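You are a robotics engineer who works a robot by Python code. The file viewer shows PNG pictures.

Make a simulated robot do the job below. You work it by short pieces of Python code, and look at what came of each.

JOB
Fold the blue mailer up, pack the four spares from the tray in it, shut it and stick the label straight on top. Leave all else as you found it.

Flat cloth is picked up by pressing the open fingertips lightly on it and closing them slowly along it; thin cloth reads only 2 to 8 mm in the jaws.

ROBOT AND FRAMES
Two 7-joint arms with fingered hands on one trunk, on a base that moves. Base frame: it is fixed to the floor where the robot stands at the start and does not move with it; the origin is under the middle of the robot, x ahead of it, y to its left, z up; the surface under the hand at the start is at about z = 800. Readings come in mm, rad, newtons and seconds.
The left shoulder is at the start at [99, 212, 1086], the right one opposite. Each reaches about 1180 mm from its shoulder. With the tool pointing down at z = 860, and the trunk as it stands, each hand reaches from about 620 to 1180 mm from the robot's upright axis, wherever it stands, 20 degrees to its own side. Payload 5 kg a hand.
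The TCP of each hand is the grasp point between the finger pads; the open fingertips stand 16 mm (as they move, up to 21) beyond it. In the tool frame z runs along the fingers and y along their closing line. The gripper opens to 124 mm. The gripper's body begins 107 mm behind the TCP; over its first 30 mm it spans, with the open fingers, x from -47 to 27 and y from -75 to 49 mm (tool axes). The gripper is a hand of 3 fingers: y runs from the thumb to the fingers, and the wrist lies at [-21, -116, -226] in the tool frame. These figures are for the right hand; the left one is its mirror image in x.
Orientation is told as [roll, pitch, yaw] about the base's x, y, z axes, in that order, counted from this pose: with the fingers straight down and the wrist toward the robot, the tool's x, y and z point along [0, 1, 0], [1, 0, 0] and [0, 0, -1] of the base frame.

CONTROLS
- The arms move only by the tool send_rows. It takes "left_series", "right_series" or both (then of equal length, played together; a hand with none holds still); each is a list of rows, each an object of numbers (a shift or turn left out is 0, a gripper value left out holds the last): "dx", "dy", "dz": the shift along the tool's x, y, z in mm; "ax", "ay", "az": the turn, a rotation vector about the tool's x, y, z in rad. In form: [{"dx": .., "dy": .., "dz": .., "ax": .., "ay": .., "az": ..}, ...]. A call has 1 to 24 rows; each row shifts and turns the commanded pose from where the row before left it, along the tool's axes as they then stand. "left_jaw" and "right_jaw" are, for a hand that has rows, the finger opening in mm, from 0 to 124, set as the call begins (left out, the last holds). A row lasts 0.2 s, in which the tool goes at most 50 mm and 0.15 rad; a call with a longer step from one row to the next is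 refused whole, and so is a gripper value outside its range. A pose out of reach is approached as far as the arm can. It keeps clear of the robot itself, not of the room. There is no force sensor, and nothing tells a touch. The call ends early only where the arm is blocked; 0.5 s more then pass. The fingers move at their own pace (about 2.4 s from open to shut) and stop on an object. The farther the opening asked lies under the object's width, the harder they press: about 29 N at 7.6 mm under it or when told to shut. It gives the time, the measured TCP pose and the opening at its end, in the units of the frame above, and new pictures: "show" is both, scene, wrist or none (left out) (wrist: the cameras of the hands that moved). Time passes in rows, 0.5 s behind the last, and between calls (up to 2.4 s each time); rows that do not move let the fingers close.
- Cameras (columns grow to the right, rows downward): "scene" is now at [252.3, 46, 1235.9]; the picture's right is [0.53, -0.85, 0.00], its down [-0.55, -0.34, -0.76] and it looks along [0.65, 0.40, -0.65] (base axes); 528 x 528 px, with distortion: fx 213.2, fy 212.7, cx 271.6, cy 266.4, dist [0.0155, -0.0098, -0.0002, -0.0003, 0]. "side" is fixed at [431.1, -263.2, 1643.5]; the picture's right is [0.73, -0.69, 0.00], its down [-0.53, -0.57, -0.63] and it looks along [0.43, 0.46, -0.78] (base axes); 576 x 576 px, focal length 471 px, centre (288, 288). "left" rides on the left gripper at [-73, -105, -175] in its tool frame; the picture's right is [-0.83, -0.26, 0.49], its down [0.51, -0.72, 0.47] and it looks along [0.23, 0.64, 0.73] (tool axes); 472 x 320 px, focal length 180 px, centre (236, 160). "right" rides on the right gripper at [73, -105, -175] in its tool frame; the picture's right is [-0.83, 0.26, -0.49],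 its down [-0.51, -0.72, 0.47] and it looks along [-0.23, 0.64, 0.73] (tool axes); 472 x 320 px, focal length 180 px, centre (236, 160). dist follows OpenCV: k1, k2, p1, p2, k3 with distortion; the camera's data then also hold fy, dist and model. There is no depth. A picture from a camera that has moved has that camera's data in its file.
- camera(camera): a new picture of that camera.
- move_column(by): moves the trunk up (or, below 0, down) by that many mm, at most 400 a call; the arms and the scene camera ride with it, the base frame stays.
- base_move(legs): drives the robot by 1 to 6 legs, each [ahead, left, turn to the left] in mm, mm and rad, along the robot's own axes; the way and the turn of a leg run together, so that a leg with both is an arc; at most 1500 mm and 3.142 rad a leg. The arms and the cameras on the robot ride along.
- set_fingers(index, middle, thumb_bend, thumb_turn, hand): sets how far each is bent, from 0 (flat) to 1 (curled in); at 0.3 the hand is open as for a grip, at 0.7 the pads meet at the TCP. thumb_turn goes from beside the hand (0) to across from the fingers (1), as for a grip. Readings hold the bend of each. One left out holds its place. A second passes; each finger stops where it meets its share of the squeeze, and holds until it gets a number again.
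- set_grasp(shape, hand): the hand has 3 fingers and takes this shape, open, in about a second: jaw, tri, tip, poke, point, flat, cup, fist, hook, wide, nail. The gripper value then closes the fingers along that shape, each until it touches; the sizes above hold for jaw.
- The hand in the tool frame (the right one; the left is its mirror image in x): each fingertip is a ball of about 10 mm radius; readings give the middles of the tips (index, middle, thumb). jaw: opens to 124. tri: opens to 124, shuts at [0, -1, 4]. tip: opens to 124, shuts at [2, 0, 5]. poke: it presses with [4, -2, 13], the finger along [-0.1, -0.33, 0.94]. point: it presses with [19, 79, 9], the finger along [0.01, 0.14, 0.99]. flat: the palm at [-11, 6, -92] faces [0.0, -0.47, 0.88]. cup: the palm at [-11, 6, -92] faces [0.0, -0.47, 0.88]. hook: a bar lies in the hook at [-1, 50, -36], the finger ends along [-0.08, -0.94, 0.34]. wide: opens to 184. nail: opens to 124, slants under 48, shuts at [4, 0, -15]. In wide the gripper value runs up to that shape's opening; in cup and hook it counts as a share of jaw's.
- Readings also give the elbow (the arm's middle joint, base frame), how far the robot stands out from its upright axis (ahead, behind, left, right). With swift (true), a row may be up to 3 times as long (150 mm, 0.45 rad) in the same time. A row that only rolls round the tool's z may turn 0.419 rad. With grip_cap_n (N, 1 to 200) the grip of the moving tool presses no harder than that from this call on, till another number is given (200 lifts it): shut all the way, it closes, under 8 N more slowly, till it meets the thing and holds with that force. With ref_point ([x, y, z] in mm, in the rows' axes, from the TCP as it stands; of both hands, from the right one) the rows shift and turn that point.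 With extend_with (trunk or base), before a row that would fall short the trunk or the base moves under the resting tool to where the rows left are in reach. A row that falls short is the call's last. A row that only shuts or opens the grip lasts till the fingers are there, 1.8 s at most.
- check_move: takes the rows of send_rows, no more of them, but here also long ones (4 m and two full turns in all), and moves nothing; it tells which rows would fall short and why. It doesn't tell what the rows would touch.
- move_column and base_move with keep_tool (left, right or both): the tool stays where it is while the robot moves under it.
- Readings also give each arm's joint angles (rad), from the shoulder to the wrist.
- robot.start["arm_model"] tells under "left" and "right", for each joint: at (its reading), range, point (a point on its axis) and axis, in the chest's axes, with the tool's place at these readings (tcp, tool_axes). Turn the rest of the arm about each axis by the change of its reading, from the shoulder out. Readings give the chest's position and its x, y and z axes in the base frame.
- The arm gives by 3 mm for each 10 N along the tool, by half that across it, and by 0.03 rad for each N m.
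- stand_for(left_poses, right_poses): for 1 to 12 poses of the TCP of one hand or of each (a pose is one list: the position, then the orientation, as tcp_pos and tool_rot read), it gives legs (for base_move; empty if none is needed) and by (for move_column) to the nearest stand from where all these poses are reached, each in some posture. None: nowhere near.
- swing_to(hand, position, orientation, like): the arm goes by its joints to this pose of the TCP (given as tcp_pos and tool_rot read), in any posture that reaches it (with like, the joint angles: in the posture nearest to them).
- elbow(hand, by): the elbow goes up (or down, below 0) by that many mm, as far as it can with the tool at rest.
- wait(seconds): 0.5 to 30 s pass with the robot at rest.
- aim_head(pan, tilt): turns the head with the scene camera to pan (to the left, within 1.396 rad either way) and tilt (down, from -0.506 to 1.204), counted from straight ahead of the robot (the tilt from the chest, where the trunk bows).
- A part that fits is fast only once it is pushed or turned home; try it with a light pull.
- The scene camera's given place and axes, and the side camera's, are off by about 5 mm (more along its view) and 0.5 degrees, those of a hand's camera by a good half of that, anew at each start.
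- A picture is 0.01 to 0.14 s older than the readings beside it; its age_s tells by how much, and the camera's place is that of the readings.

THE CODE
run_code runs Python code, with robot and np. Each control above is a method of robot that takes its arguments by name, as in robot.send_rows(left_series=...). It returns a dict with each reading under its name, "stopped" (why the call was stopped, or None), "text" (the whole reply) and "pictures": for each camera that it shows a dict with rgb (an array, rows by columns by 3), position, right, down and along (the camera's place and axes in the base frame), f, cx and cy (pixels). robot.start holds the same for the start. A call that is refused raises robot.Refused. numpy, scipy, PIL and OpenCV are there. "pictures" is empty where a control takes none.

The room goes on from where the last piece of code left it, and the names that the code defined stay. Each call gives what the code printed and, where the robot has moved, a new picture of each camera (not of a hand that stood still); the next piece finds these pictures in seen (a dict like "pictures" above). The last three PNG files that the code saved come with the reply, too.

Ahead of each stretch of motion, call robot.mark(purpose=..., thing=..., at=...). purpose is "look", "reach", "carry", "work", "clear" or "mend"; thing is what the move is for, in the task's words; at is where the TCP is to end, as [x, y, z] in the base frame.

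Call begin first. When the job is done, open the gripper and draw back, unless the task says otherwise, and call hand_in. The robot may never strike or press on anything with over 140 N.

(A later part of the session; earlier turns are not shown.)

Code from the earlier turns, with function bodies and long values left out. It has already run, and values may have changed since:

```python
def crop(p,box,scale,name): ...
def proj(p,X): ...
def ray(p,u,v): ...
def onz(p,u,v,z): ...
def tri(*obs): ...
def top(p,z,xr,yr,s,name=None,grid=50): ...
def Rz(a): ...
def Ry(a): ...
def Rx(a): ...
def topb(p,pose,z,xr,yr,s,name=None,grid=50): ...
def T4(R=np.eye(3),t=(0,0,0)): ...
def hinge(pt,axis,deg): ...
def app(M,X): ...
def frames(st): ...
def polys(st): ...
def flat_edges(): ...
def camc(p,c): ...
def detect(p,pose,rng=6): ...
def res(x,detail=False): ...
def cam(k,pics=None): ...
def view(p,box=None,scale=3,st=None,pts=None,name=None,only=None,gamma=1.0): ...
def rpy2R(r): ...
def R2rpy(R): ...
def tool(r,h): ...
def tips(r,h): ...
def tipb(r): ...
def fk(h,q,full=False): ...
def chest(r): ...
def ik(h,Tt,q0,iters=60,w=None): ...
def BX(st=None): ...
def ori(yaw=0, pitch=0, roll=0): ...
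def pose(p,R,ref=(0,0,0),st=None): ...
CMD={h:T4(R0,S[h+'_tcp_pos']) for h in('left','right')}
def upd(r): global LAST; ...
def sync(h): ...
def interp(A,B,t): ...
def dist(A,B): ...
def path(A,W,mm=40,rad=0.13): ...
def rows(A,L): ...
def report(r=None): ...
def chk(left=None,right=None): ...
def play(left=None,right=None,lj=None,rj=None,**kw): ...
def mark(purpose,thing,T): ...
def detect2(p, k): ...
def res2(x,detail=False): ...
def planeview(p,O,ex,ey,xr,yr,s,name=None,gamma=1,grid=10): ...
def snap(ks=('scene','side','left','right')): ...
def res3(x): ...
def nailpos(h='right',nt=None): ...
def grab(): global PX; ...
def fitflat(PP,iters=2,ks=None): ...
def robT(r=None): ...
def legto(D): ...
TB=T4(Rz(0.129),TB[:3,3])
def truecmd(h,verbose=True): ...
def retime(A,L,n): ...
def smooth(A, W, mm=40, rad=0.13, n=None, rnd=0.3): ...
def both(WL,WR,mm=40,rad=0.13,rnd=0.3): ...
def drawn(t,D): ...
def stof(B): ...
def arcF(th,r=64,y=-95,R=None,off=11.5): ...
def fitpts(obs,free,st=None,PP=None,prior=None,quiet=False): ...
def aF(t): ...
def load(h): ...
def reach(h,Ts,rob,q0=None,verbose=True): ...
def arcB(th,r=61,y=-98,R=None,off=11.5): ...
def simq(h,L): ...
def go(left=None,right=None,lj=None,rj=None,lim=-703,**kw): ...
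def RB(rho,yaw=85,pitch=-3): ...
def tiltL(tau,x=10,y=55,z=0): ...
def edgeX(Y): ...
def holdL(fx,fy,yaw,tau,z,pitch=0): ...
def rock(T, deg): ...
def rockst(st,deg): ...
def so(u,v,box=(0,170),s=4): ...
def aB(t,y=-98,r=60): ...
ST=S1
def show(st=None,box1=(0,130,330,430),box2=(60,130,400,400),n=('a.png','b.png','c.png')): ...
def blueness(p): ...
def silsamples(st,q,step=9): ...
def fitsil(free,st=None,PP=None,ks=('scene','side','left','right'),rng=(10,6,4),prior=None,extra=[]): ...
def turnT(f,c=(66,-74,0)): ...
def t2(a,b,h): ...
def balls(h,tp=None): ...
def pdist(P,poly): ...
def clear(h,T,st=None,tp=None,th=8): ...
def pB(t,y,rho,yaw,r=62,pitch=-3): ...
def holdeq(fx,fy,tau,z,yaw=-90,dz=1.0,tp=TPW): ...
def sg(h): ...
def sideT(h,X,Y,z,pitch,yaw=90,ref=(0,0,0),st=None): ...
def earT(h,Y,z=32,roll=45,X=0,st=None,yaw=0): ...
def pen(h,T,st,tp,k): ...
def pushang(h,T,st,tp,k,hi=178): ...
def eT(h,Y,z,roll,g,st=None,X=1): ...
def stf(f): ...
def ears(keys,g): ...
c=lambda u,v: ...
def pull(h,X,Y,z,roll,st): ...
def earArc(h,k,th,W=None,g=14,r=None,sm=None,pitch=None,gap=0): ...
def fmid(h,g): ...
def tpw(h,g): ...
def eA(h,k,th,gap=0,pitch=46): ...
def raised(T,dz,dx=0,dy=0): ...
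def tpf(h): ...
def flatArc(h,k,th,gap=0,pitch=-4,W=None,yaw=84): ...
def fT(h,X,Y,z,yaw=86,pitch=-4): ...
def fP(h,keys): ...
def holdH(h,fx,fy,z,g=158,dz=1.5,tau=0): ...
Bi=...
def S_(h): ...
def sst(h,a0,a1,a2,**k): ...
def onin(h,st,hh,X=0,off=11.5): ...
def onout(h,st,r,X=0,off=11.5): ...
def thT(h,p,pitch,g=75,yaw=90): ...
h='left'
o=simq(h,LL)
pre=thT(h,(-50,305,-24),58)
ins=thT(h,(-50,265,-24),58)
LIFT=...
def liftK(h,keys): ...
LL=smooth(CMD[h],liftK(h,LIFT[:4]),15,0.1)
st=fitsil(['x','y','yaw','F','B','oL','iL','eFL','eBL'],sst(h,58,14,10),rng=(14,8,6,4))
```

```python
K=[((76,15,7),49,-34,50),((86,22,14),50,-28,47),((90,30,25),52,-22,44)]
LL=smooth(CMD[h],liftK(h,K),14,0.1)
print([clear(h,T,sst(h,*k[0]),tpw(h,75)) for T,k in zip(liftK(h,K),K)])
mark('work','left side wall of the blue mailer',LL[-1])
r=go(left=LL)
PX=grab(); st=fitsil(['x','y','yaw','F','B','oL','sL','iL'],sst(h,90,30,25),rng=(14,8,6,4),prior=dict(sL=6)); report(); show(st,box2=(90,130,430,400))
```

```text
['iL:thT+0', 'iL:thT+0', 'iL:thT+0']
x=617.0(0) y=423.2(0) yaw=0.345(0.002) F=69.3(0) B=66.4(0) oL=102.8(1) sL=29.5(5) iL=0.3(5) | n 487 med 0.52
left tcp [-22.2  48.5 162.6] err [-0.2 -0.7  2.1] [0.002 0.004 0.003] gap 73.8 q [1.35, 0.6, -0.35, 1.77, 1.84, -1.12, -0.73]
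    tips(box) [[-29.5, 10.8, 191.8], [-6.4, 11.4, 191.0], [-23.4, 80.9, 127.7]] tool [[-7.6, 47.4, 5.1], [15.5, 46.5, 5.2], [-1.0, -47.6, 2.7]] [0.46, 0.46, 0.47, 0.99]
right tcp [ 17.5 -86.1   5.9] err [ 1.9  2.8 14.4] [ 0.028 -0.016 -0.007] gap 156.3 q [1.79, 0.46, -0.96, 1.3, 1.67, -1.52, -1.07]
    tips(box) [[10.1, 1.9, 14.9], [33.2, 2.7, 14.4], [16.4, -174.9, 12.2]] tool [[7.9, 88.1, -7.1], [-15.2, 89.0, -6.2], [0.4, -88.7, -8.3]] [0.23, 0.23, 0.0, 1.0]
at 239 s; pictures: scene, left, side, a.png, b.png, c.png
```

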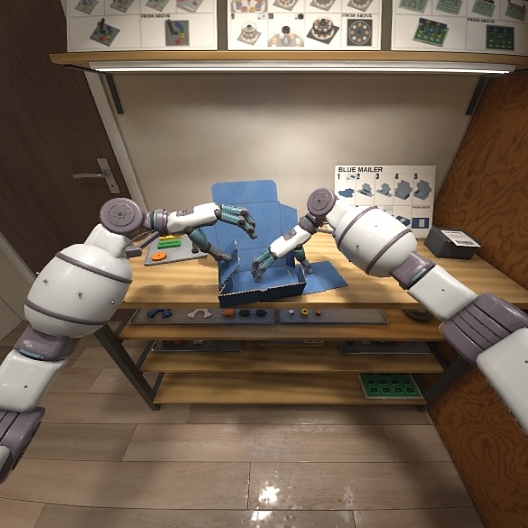

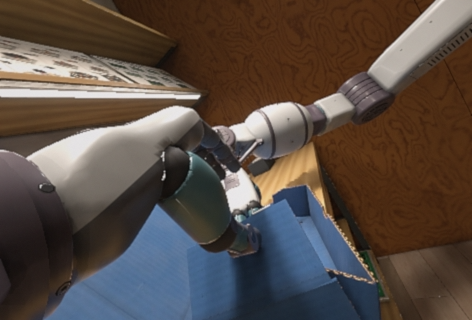

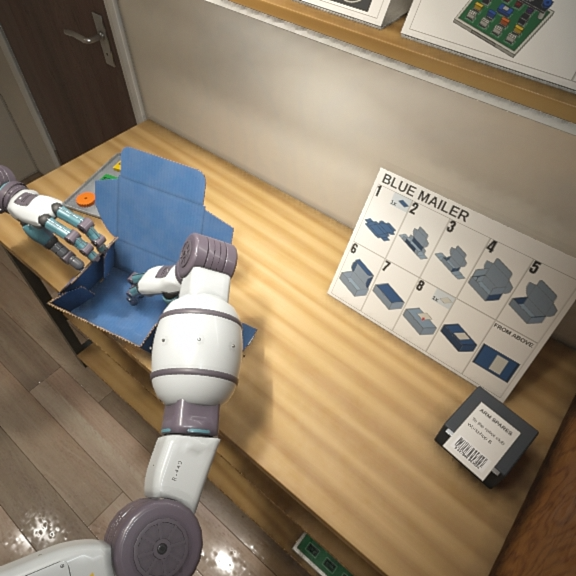

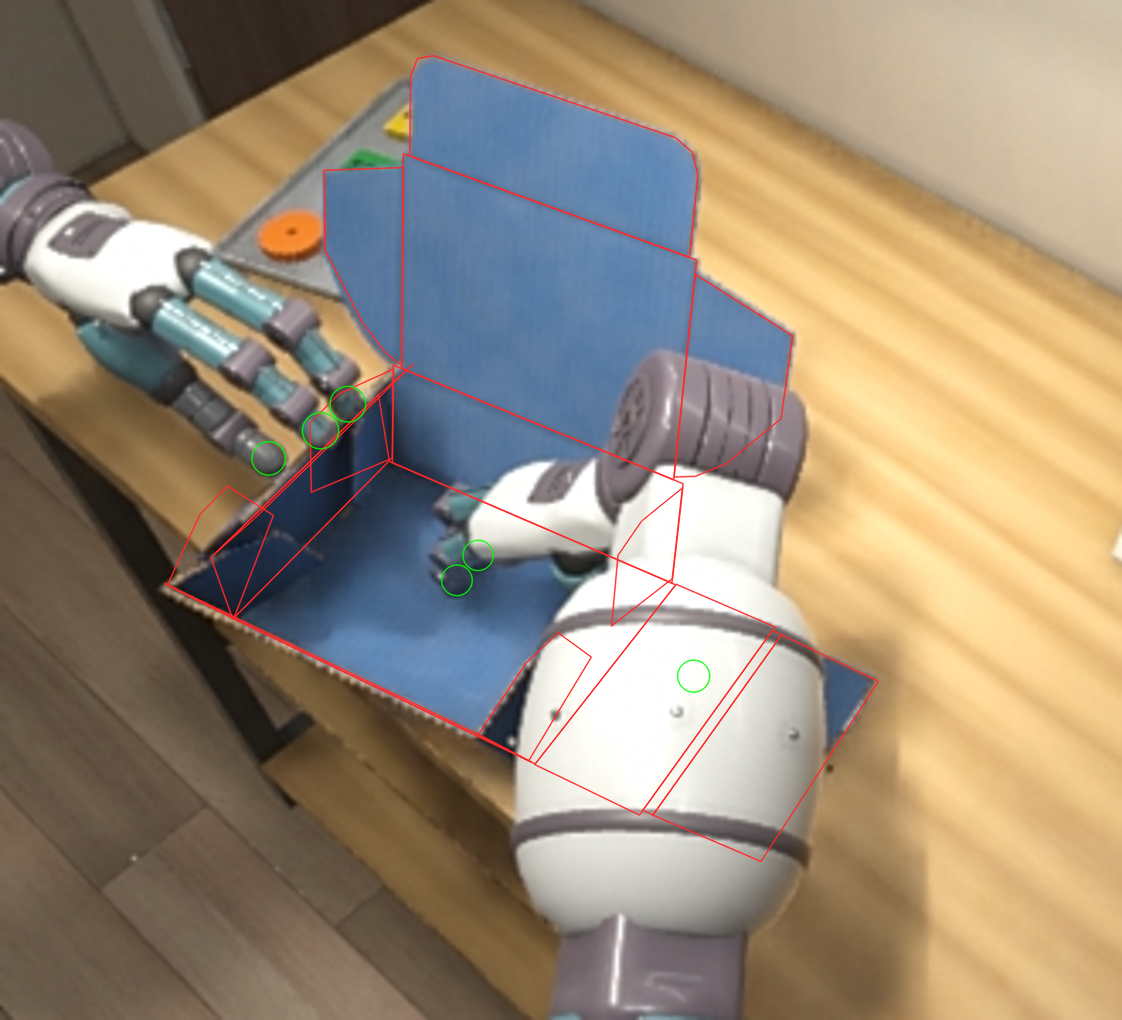

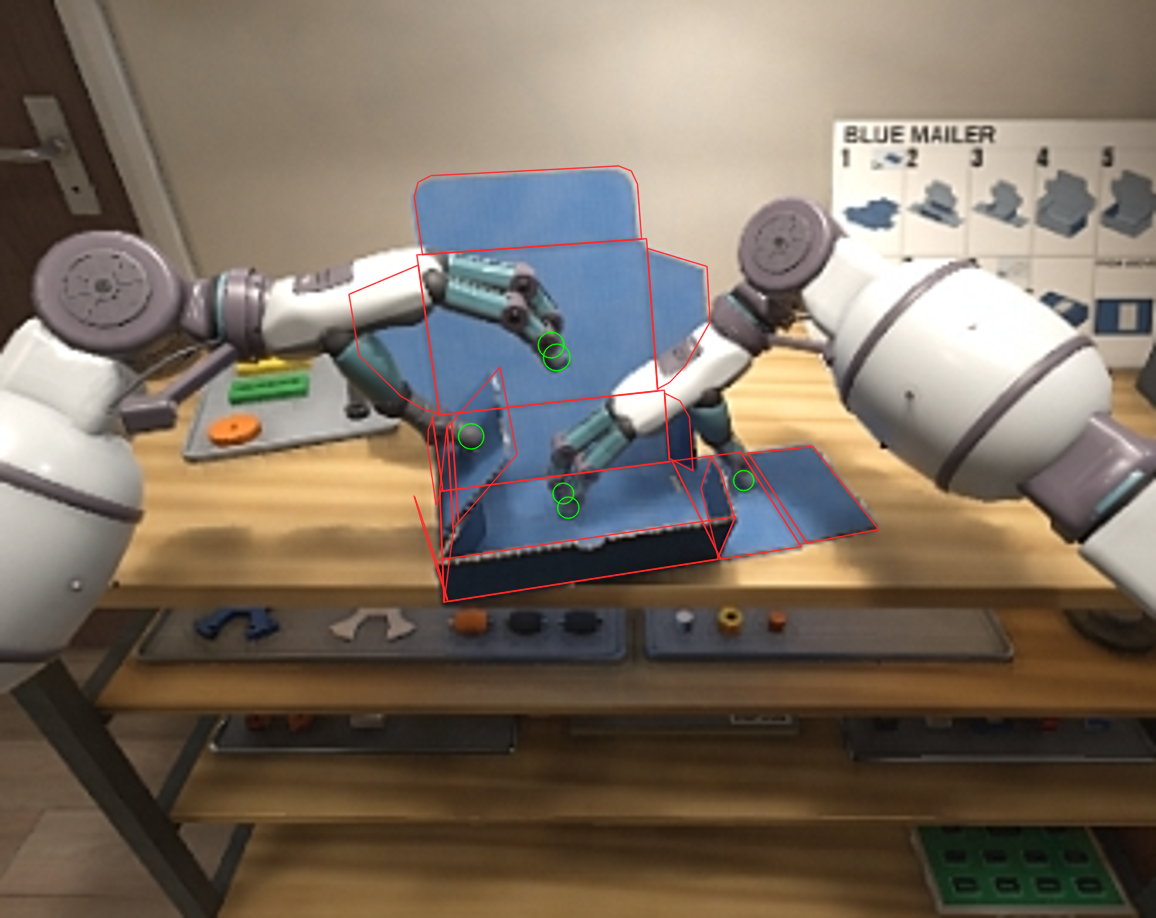

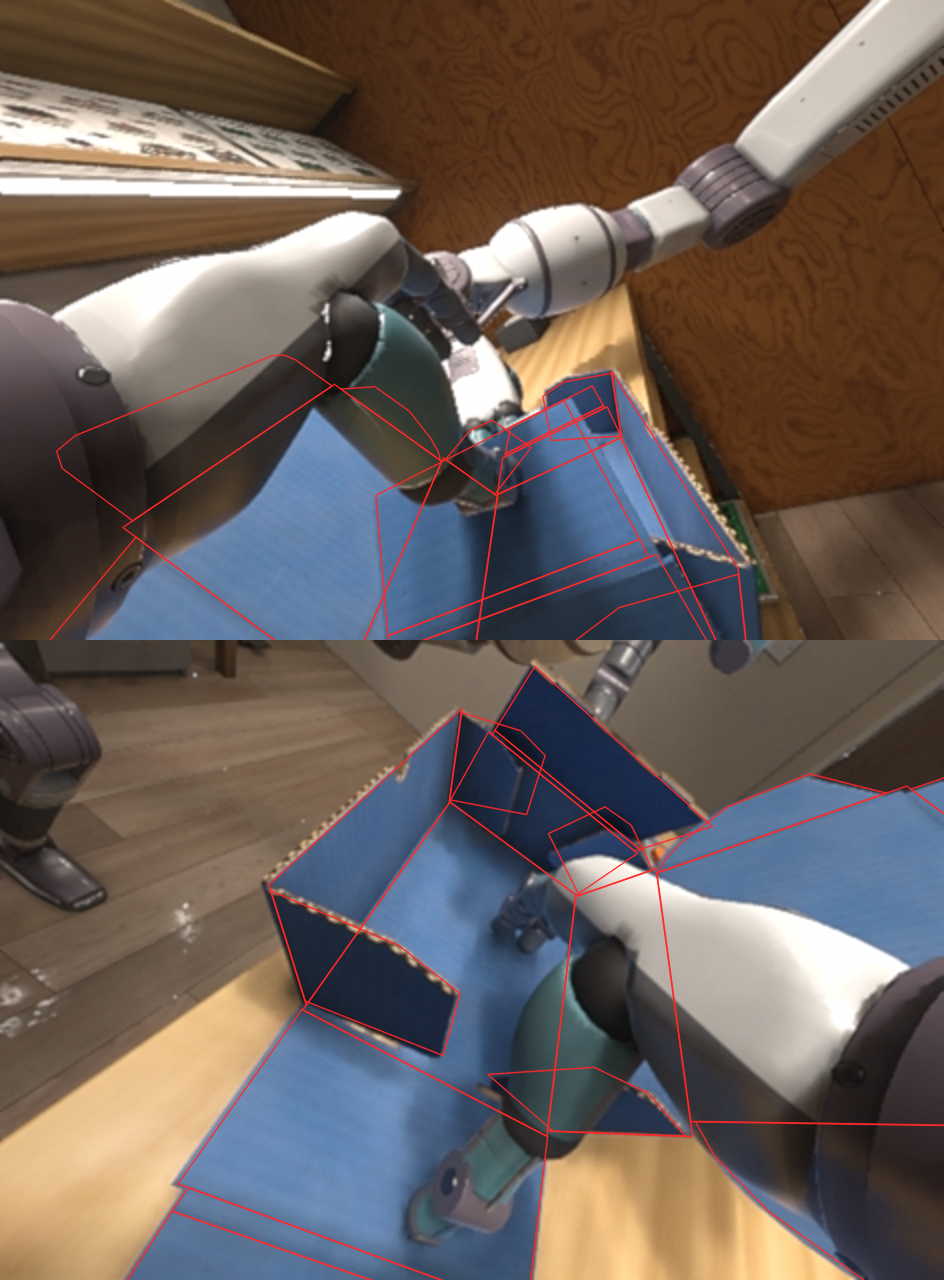

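```python
ST.update({k:st[k] for k in('x','y','yaw','F','B')}); Bi=np.linalg.inv(BX())
rest=sst('left',58,8,4,eFL=85,eBL=90)
def wallT(Y,z=29,g=184,X=3,roll=60): return pose((X,-Y,z),ori(0,0,roll),(0,0,tpw('right',g)[2][2]))
for Y in(150,120,110,104):
    T=wallT(Y); print(Y,np.round(app(Bi@T,tpw('right',184))).tolist(),clear('right',T,rest,tpw('right',184)))
T=wallT(110)
for g,W in((170,78),(158,86),(155,88)): print(g,np.round(app(Bi@T,tpw('right',g))).tolist(),clear('right',T,dict(rest,F=W+2,B=W-2),tpw('right',g)))
WR=[raised(CMD['right'],100),pose((-5,-170,135),ori(45,0,20)),wallT(190,75,roll=55),wallT(150,30),wallT(128)]
RR=smooth(CMD['right'],WR,30,0.13); print(len(RR),[clear('right',T,rest,tpw('right',184)) for T in RR])
o=simq('right',RR+[wallT(110)]); print([np.round(x[0],2).tolist() for x in o[::4]],np.round(o[-1][3]),min(x[3][1] for x in o))
def fiT(h,p,pitch,g=60,yaw=90): return sideT(h,p[0],abs(p[1]),p[2],pitch,yaw,ref=fmid(h,g))
WL=[thT('left',(-22,140,130),48),thT('left',(-15,215,125),52),fiT('left',(-8,235,170),55),fiT('left',onin('left',rest,66,-4,30),55)]
LL=smooth(CMD['left'],WL,26,0.12); print([clear('left',T,rest,tpw('left',68)) for T in LL])
```

```text
150 [[105.0, -145.0, 36.0], [105.0, -157.0, 15.0], [-100.0, -150.0, 29.0]] bench:midT+5
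120 [[105.0, -115.0, 36.0], [105.0, -127.0, 15.0], [-100.0, -120.0, 29.0]] F:thD+3,thT+1 B:idxD+0,idxT+1 eFR:thD+3,thT+1 eBR:idxD+0,idxT+1 bench:midT+5
110 [[105.0, -105.0, 36.0], [105.0, -117.0, 15.0], [-100.0, -110.0, 29.0]] F:thD-5,thT+0 B:idxD-4,idxT+1 eFR:thD-5,thT+2 eBR:idxD-3,idxT+5 bench:midT+5
104 [[105.0, -99.0, 36.0], [105.0, -111.0, 15.0], [-100.0, -104.0, 29.0]] F:thD-6,thT+0 B:idxD-6,idxT+1,midD+6 eFR:thD-6,thT+6 eBR:idxD-6,midD+6 bench:midT+5
170 [[98.0, -100.0, 33.0], [98.0, -112.0, 12.0], [-92.0, -105.0, 26.0]] F:thD-4,thT+0 B:idxD-2,idxT+2,midD+5,midT+7 eFR:thD-4,thT+5 eBR:idxD-2,midD+5,midT+7 bench:midT+2
158 [[92.0, -96.0, 31.0], [92.0, -108.0, 10.0], [-86.0, -100.0, 23.0]] base:midT+6 F:thD-8,thT-2 B:idxD-2,idxT+1,midD+2,midT+3 eFR:thD-8,thT+7 eBR:idxD-2,midD+2,midT+6 bench:midT+0
155 [[90.0, -95.0, 30.0], [90.0, -107.0, 9.0], [-85.0, -100.0, 23.0]] base:midD+8,midT+4 F:thD-9,thT-3 B:idxD-2,idxT+0,midD+1,midT+2 eFR:thD-9,thT+7 eBR:idxD-2,midD+1,midT+5 oR:midD+7 bench:midT-1
20 ['', '', '', '', '', '', '', '', '', '', '', '', '', '', '', '', '', '', '', 'F:thT+5 B:idxD+7,idxT+3 eFR:thT+5 eBR:idxD+7,idxT+3 bench:midT+5']
[[1.82, 0.45, -0.97, 1.29, 1.67, -1.56, -1.05], [1.91, 0.51, -0.95, 1.31, 1.75, -1.56, -0.77], [1.89, 0.63, -0.92, 1.37, 1.75, -1.46, -0.32], [1.75, 0.73, -0.85, 1.46, 1.78, -1.23, 0.05], [1.55, 0.82, -0.81, 1.59, 1.75, -0.9, 0.44], [1.46, 0.76, -0.85, 1.65, 1.67, -0.71, 0.58]] [-332. -505.   53.] -527.7001450540079
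['', '', 'iL:thD+1', 'iL:thD-12,thT+3', 'iL:thD+3,thT-4', '', '', '', '', '', '']
at 239 s; pictures: none, as the robot has not moved
```

```python
WL=[thT('left',(-22,140,130),48),thT('left',(-15,205,118),52),thT('left',(-10,275,105),55),fiT('left',(-6,228,135),55)]
LL=smooth(CMD['left'],WL,26,0.12); print([clear('left',T,rest,tpw('left',68)) for T in LL])
mark('reach','left side wall of the blue mailer',LL[-1])
r=go(left=LL,lj=60)
PX=grab(); ST.update(fitsil(['x','y','yaw','F','B','oL','iL','eFL','eBL'],rest,rng=(16,10,6,4))); Bi=np.linalg.inv(BX())
WR=[raised(CMD['right'],100),pose((-5,-170,135),ori(45,0,20)),wallT(190,75,roll=55),wallT(160,31),wallT(138)]
RR=smooth(CMD['right'],WR,30,0.13); cl=[clear('right',T,ST,tpw('right',184),2) for T in RR]; print(cl)
if not any(cl):
    mark('reach','front and back walls of the blue mailer',RR[-1])
    r=go(right=RR,rj=184)
    PX=grab(); ST.update(fitsil(['x','y','yaw','F','B','oL','iL'],rng=(8,6,4))); Bi=np.linalg.inv(BX())
report(); show(box2=(90,130,430,400))
```

```text
['', '', 'iL:thD-1', 'iL:thD-10,thT+1', 'iL:thD+7,thT-1', '', '', '', '', '']
x=615.7(0) y=423.3(0) yaw=0.350(0.002) F=69.8(0) B=65.2(0) oL=43.4(1) iL=6.6(2) eFL=86.6(13) eBL=88.4(1) | n 553 med 0.5
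['', '', '', '', '', '', '', '', '', '', '', '', '', '', '', '', '', '', '']
right elbow y min/end -529 -512
right elbow now [-337. -505.   44.]
x=615.0(0) y=423.4(0) yaw=0.350(0.001) F=69.7(0) B=65.0(0) oL=44.3(1) iL=5.8(2) | n 637 med 0.5
left tcp [ -5.9 253.9 106.5] err [ 0.5 -1.9  0.3] [-0.001 -0.001  0.001] gap 59.6 q [1.08, 0.69, 0.01, 1.6, 2.19, -1.35, -1.1]
    tips(box) [[-14.1, 227.6, 135.4], [9.0, 228.1, 136.9], [-6.3, 274.3, 70.9]] tool [[-8.0, 38.8, 5.0], [15.1, 39.7, 3.7], [-0.5, -40.9, 3.7]] [0.51, 0.51, 0.51, 1.0]
right tcp [   4.2 -119.6   16.9] err [ 0.7  2.1 -2.5] [-0.003 -0.002  0.   ] gap 184.1 q [1.42, 0.76, -0.77, 1.63, 1.69, -0.77, 0.52]
    tips(box) [[105.7, -130.8, 33.8], [106.9, -142.6, 13.7], [-98.9, -136.6, 26.7]] tool [[8.8, 101.5, -18.1], [-14.5, 102.6, -18.1], [0.1, -103.1, -19.7]] [0.15, 0.16, 0.0, 1.0]
at 247 s; pictures: scene, right, left, side, a.png, b.png, c.png
```

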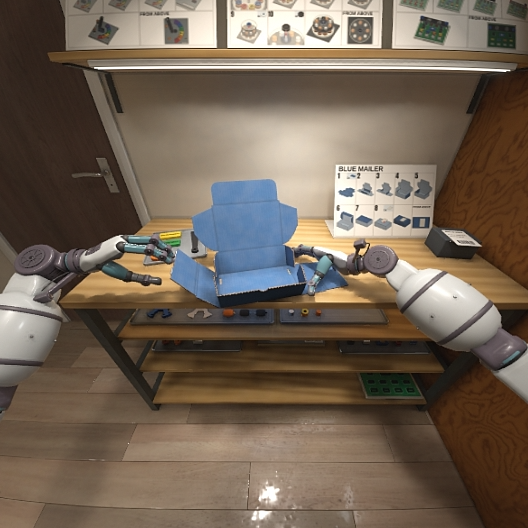

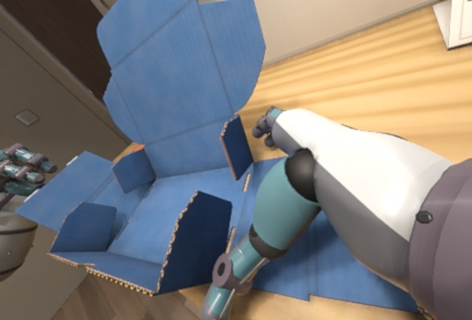

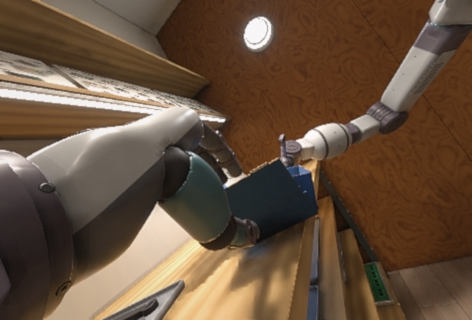

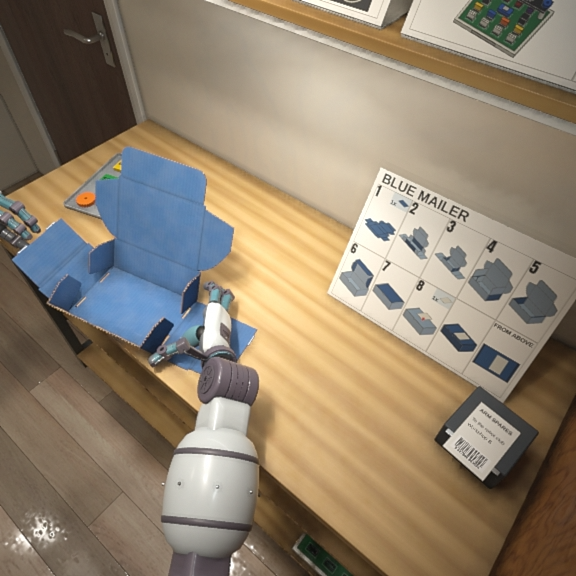

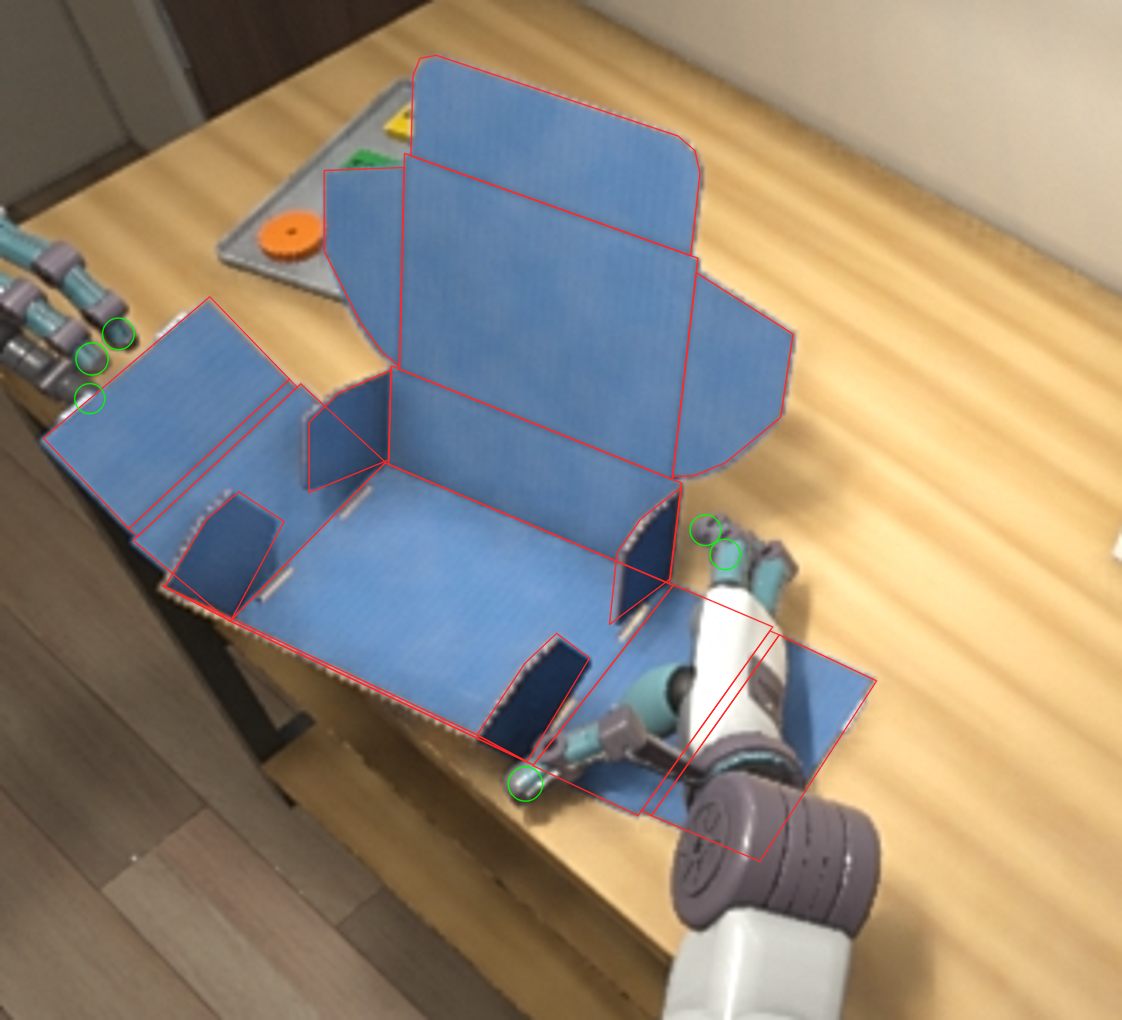

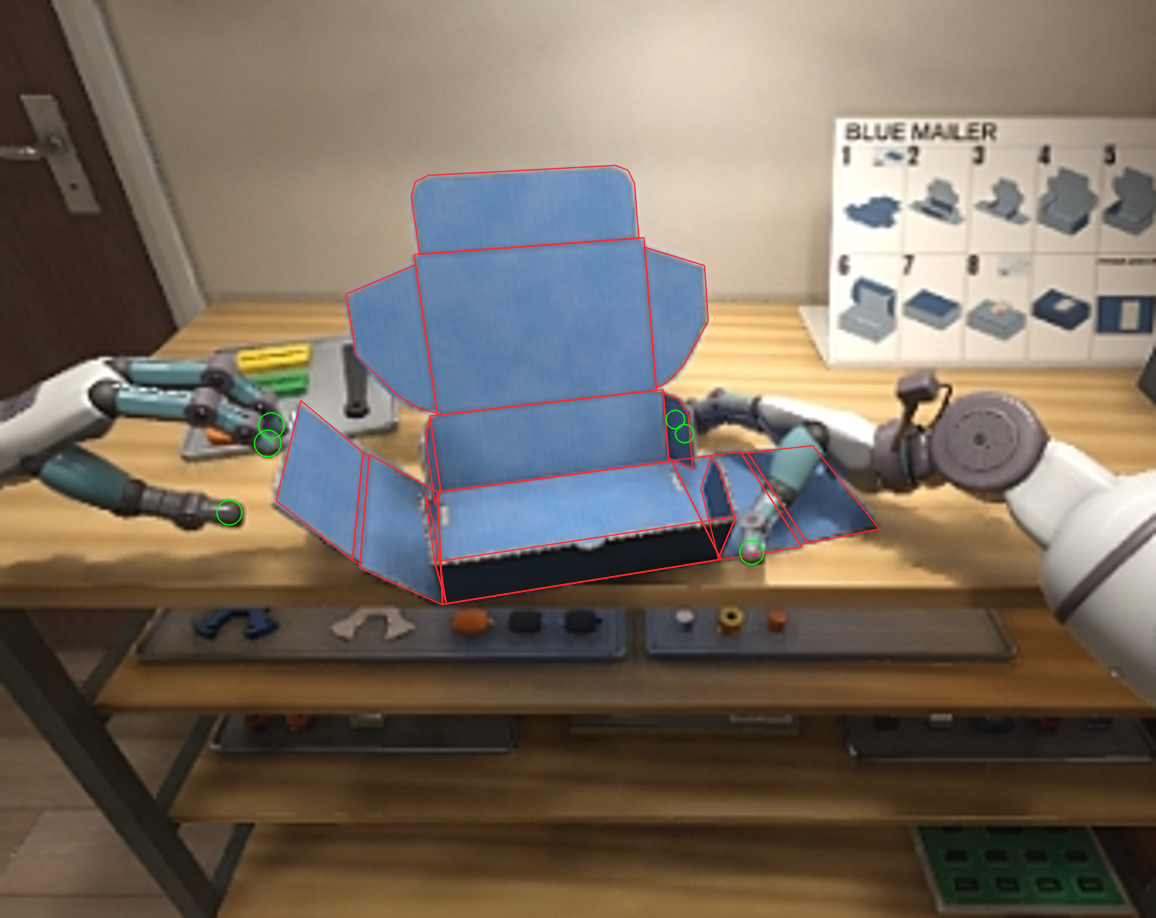

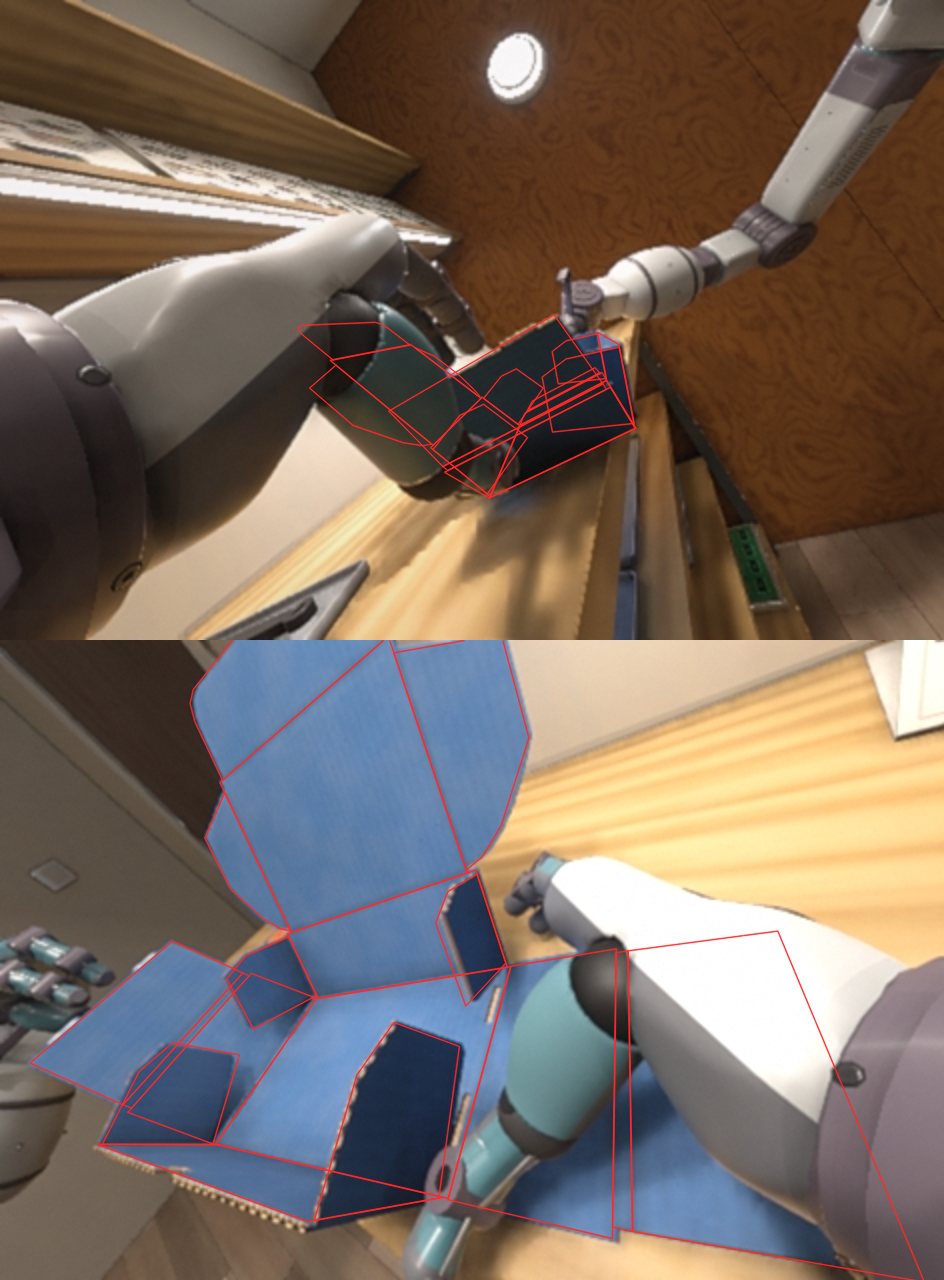

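```python
LL=smooth(CMD['left'],[fiT('left',(-6,248,118),56),fiT('left',onin('left',ST,66,-4,20),56)],10,0.1); print([clear('left',T,ST,tpw('left',60)) for T in LL])
RR=smooth(CMD['right'],[wallT(112,30,X=3.5)],n=max(4,len(LL)))
mark('work','front and back walls of the blue mailer',RR[-1])
r=go(left=LL,right=RR)
RR=[wallT(111,31,g,X=x) for g,x in((180,3),(176,2),(172,1),(169,0),(168,0),(168,0),(168,0))]
r=go(right=RR,rj=167)
PX=grab(); ST.update(fitsil(['x','y','yaw','F','B','lid','oL','iL'],dict(ST,F=85,B=80),rng=(16,10,6,4))); Bi=np.linalg.inv(BX()); report(); show(box2=(90,130,430,400))
```

```text
['iL:idxT+7,midT+7', '', '', '', '']
right elbow y min/end -505 -500
right elbow now [-333. -497.   41.]
right elbow y min/end -503 -503
right elbow now [-334. -503.   44.]
x=598.7(0) y=440.5(0) yaw=0.244(0.002) F=70.0(0) B=66.9(1) lid=0.5(1) oL=54.9(1) iL=2.3(2) | n 618 med 0.53
left tcp [-23.5 234.1  77.1] err [-0.4 -1.6  0.2] [ 0.004  0.002 -0.004] gap 59.5 q [1.04, 0.66, 0.03, 1.58, 2.19, -1.36, -1.14]
    tips(box) [[-28.8, 207.4, 106.4], [-5.9, 210.3, 107.8], [-26.1, 253.9, 41.2]] tool [[-8.0, 38.8, 5.0], [15.1, 39.7, 3.7], [-0.5, -40.9, 3.7]] [0.51, 0.51, 0.51, 1.0]
right tcp [  22.6 -119.8   24.5] err [ 0.2  0.4 -0.3] [-0.003 -0.002  0.   ] gap 163.4 q [1.42, 0.75, -0.78, 1.67, 1.64, -0.76, 0.59]
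    tips(box) [[114.6, -114.6, 37.3], [114.8, -125.6, 16.2], [-66.6, -137.2, 26.6]] tool [[8.6, 92.1, -10.3], [-15.1, 91.1, -9.1], [-1.9, -90.5, -7.9]] [0.22, 0.21, 0.0, 1.0]
at 251 s; pictures: scene, right, left, side, a.png, b.png, c.png
```

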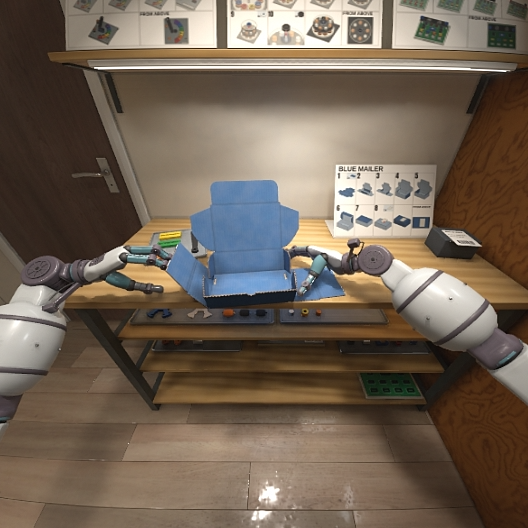

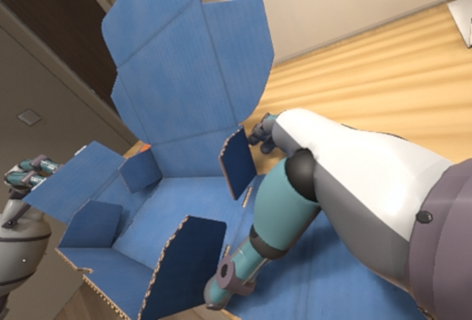

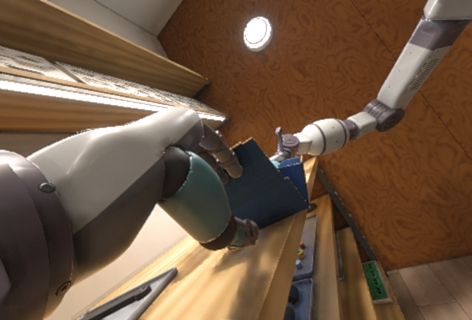

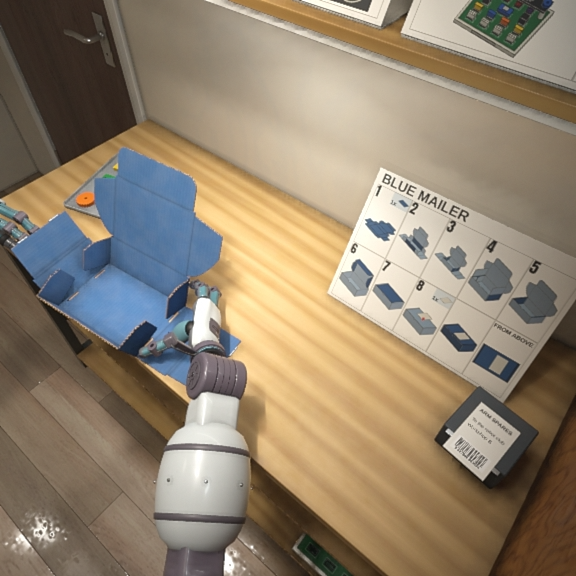

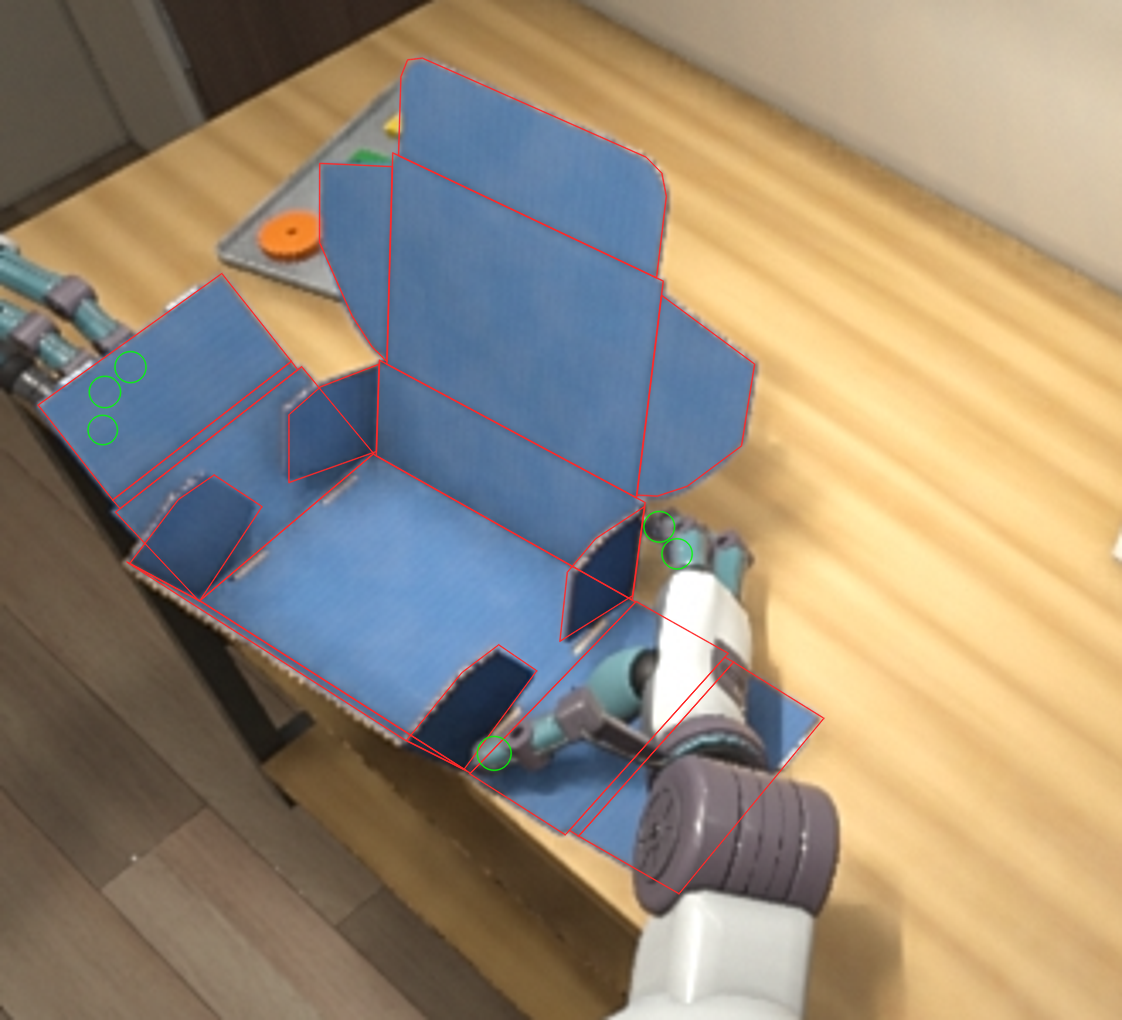

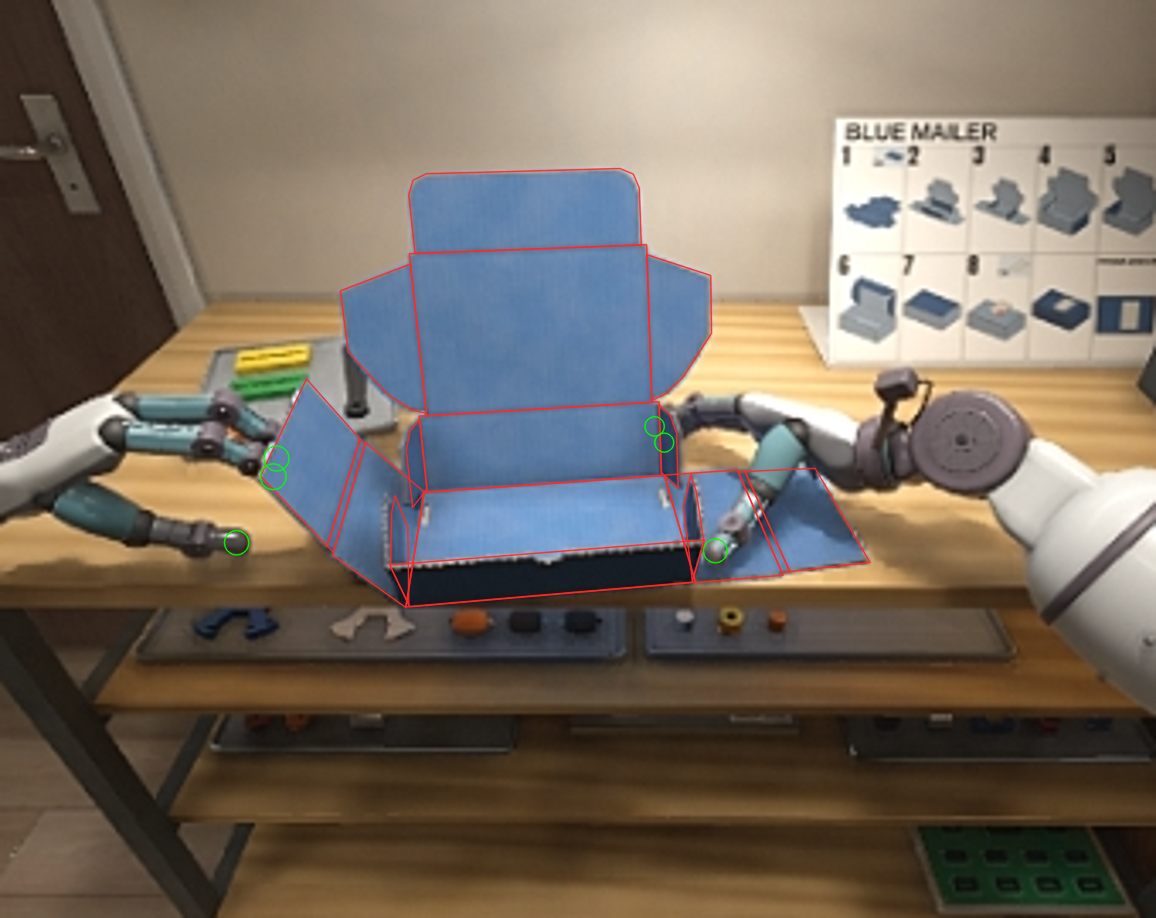

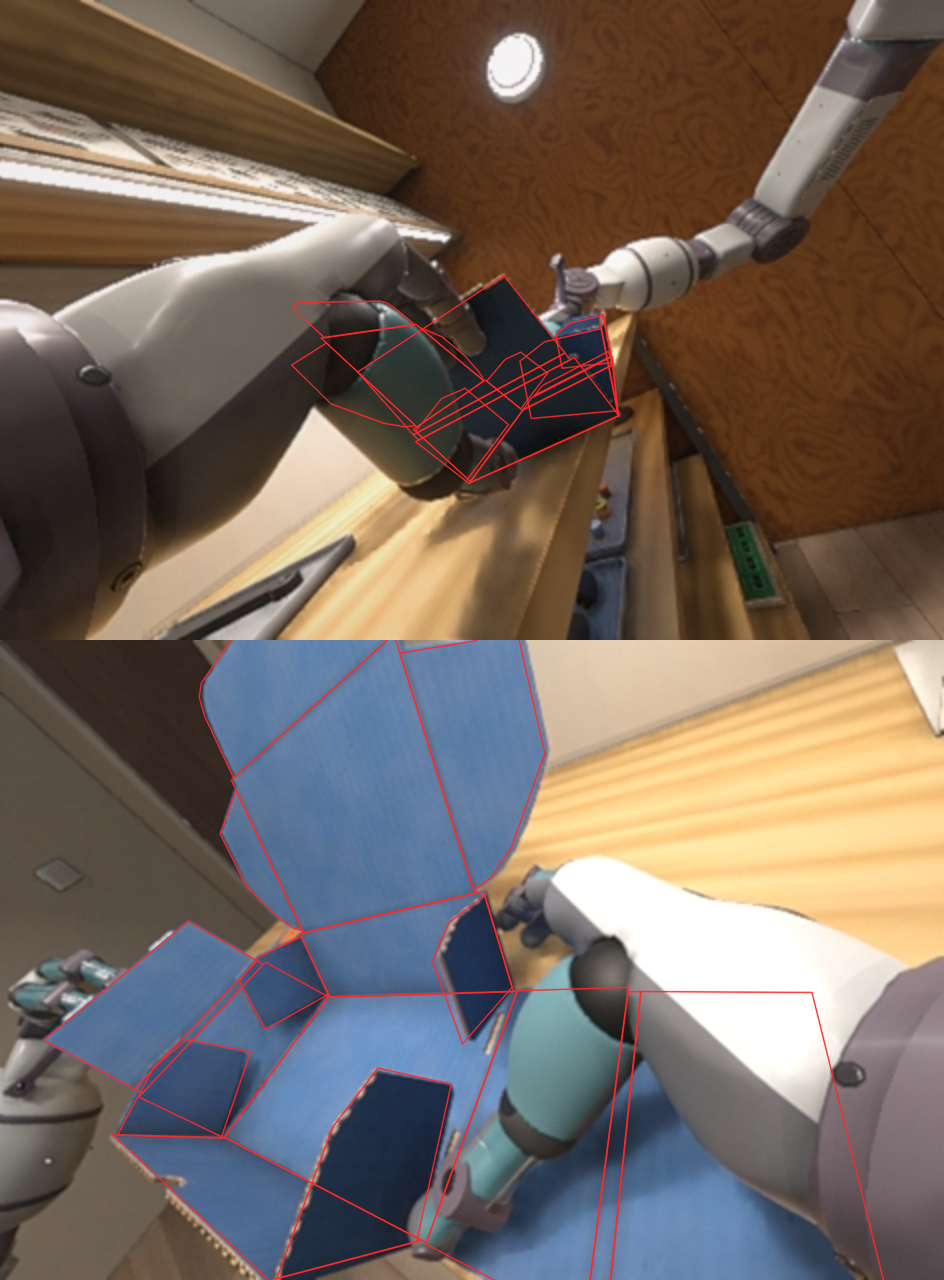

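```python
h='left'; print('box in bench',app(np.linalg.inv(TB),BX()[:3,3]),np.degrees(ST['yaw']-0.129))
ROLL=[((58,7,4),64,56),((75,12,6),65,56),((95,17,10),64,53),((102,26,20),61,43),((103,36,30),57,31),((100,44,40),53,22),((94,52,48),50,19)]
def rollK(h,keys,g=60,X=-4): return [fiT(h,onin(h,sst(h,*a),hh,X),p,g) for a,hh,p in keys]
HR=holdH('right',18,35,-1.5)
for k,T in zip(ROLL,rollK(h,ROLL)):
    s=sst(h,*k[0]); tp=app(Bi@T,tpw(h,60)); Cl=app(T,[b[1] for b in balls(h,tpw(h,60))]); Cr=app(HR,[b[1] for b in balls('right',tpw('right',158))])
    print(k,np.round(tp[1]),np.round(tp[2]),clear(h,T,s,tpw(h,60)),'| R',[c for c in clear('right',HR,s,tpw('right',158),15).split() if c[:2] in('iL','eF','eB')],round(np.linalg.norm(Cl[:,None]-Cr[None],axis=2).min()))
WR=[raised(CMD['right'],25,0,-35),raised(CMD['right'],100,-10,-50),pose((10,-150,140),ori(50,0,15)),raised(HR,110),raised(HR,24)]
RR=smooth(CMD['right'],WR,32,0.13); print(len(RR),[clear('right',T,ST,tpw('right',160),4) for T in RR])
```

```text
box in bench [64.66271076 72.83105124  0.        ] 6.581331589639448
((58, 7, 4), 64, 56) [  8. 197. 129.] [ -8. 242.  62.] iL:idxD+2,idxT+0,midD+2,midT+0 | R ['eBR:palm+3'] 244
((75, 12, 6), 65, 56) [  8. 148. 148.] [ -7. 193.  82.] iL:idxD+6,idxT+0,midD+6,midT+0 | R ['eBR:palm+3'] 206
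((95, 17, 10), 64, 53) [  8.  86. 145.] [ -8. 135.  81.] iL:idxT+0,midT+0 | R ['eBR:palm+3'] 151
((102, 26, 20), 61, 43) [  8.  54. 124.] [ -8. 113.  70.] eFL:thD+7,thT+6 oL:thD+7,thT-4 sL:thD+7,thT+0 iL:idxT+0,midT+0,thT+7 | R ['eBR:palm+3'] 112
((103, 36, 30), 57, 31) [  8.  43. 103.] [ -8. 113.  62.] eFL:thD+5,thT+4 oL:thD+5,thT-5 sL:thD+7,thT+6 iL:idxT+0,midT+0 | R ['eBR:palm+3'] 92
((100, 44, 40), 53, 22) [ 8. 47. 89.] [ -7. 122.  59.] eFL:thD+6,thT+1 oL:thT+1 iL:idxT+0,midT+0 | R ['eBR:palm+3'] 90
((94, 52, 48), 50, 19) [ 8. 57. 81.] [ -8. 134.  55.] eFL:thT+5 oL:thT+6 iL:idxT+0,midT+0 | R ['eBR:palm+3'] 97
20 ['', '', '', '', '', '', '', '', '', '', '', '', '', '', '', '', '', '', '', '']
at 251 s; pictures: none, as the robot has not moved
```

```python
import inspect
grab()
print(ST)
show(ST)
print(ROLL); print(LIFT)
```

```text
{'x': 598.6542544695702, 'y': 440.5442741769024, 'yaw': 0.2438659054047207, 'z': 802, 'F': 70.010611226491, 'B': 66.90377186441894, 'eBR': 87.28487821580391, 'pitch': 0, 'roll': 0, 'lid': 0.49258921874872513, 'tuck': 0, 'eBL': 88.38006085677586, 'eFR': 86.70963040187384, 'eFL': 86.6289596291317, 'dR': -10, 'dL': 0, 'oL': 54.900175874626484, 'oR': 0, 'sL': 8, 'iL': 2.3013305180424077}
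[((58, 7, 4), 64, 56), ((75, 12, 6), 65, 56), ((95, 17, 10), 64, 53), ((102, 26, 20), 61, 43), ((103, 36, 30), 57, 31), ((100, 44, 40), 53, 22), ((94, 52, 48), 50, 19)]
[((0, 0, 0), 64, -50, 58), ((20, 3, 1), 64, -50, 57), ((41, 9, 5), 57, -46, 55), ((58, 15, 10), 47, -40, 52), ((73, 21, 15), 39, -32, 50), ((82, 28, 21), 37, -25, 47), ((80, 36, 30), 46, -20, 44)]
at 251 s; pictures: a.png, b.png, c.png
```

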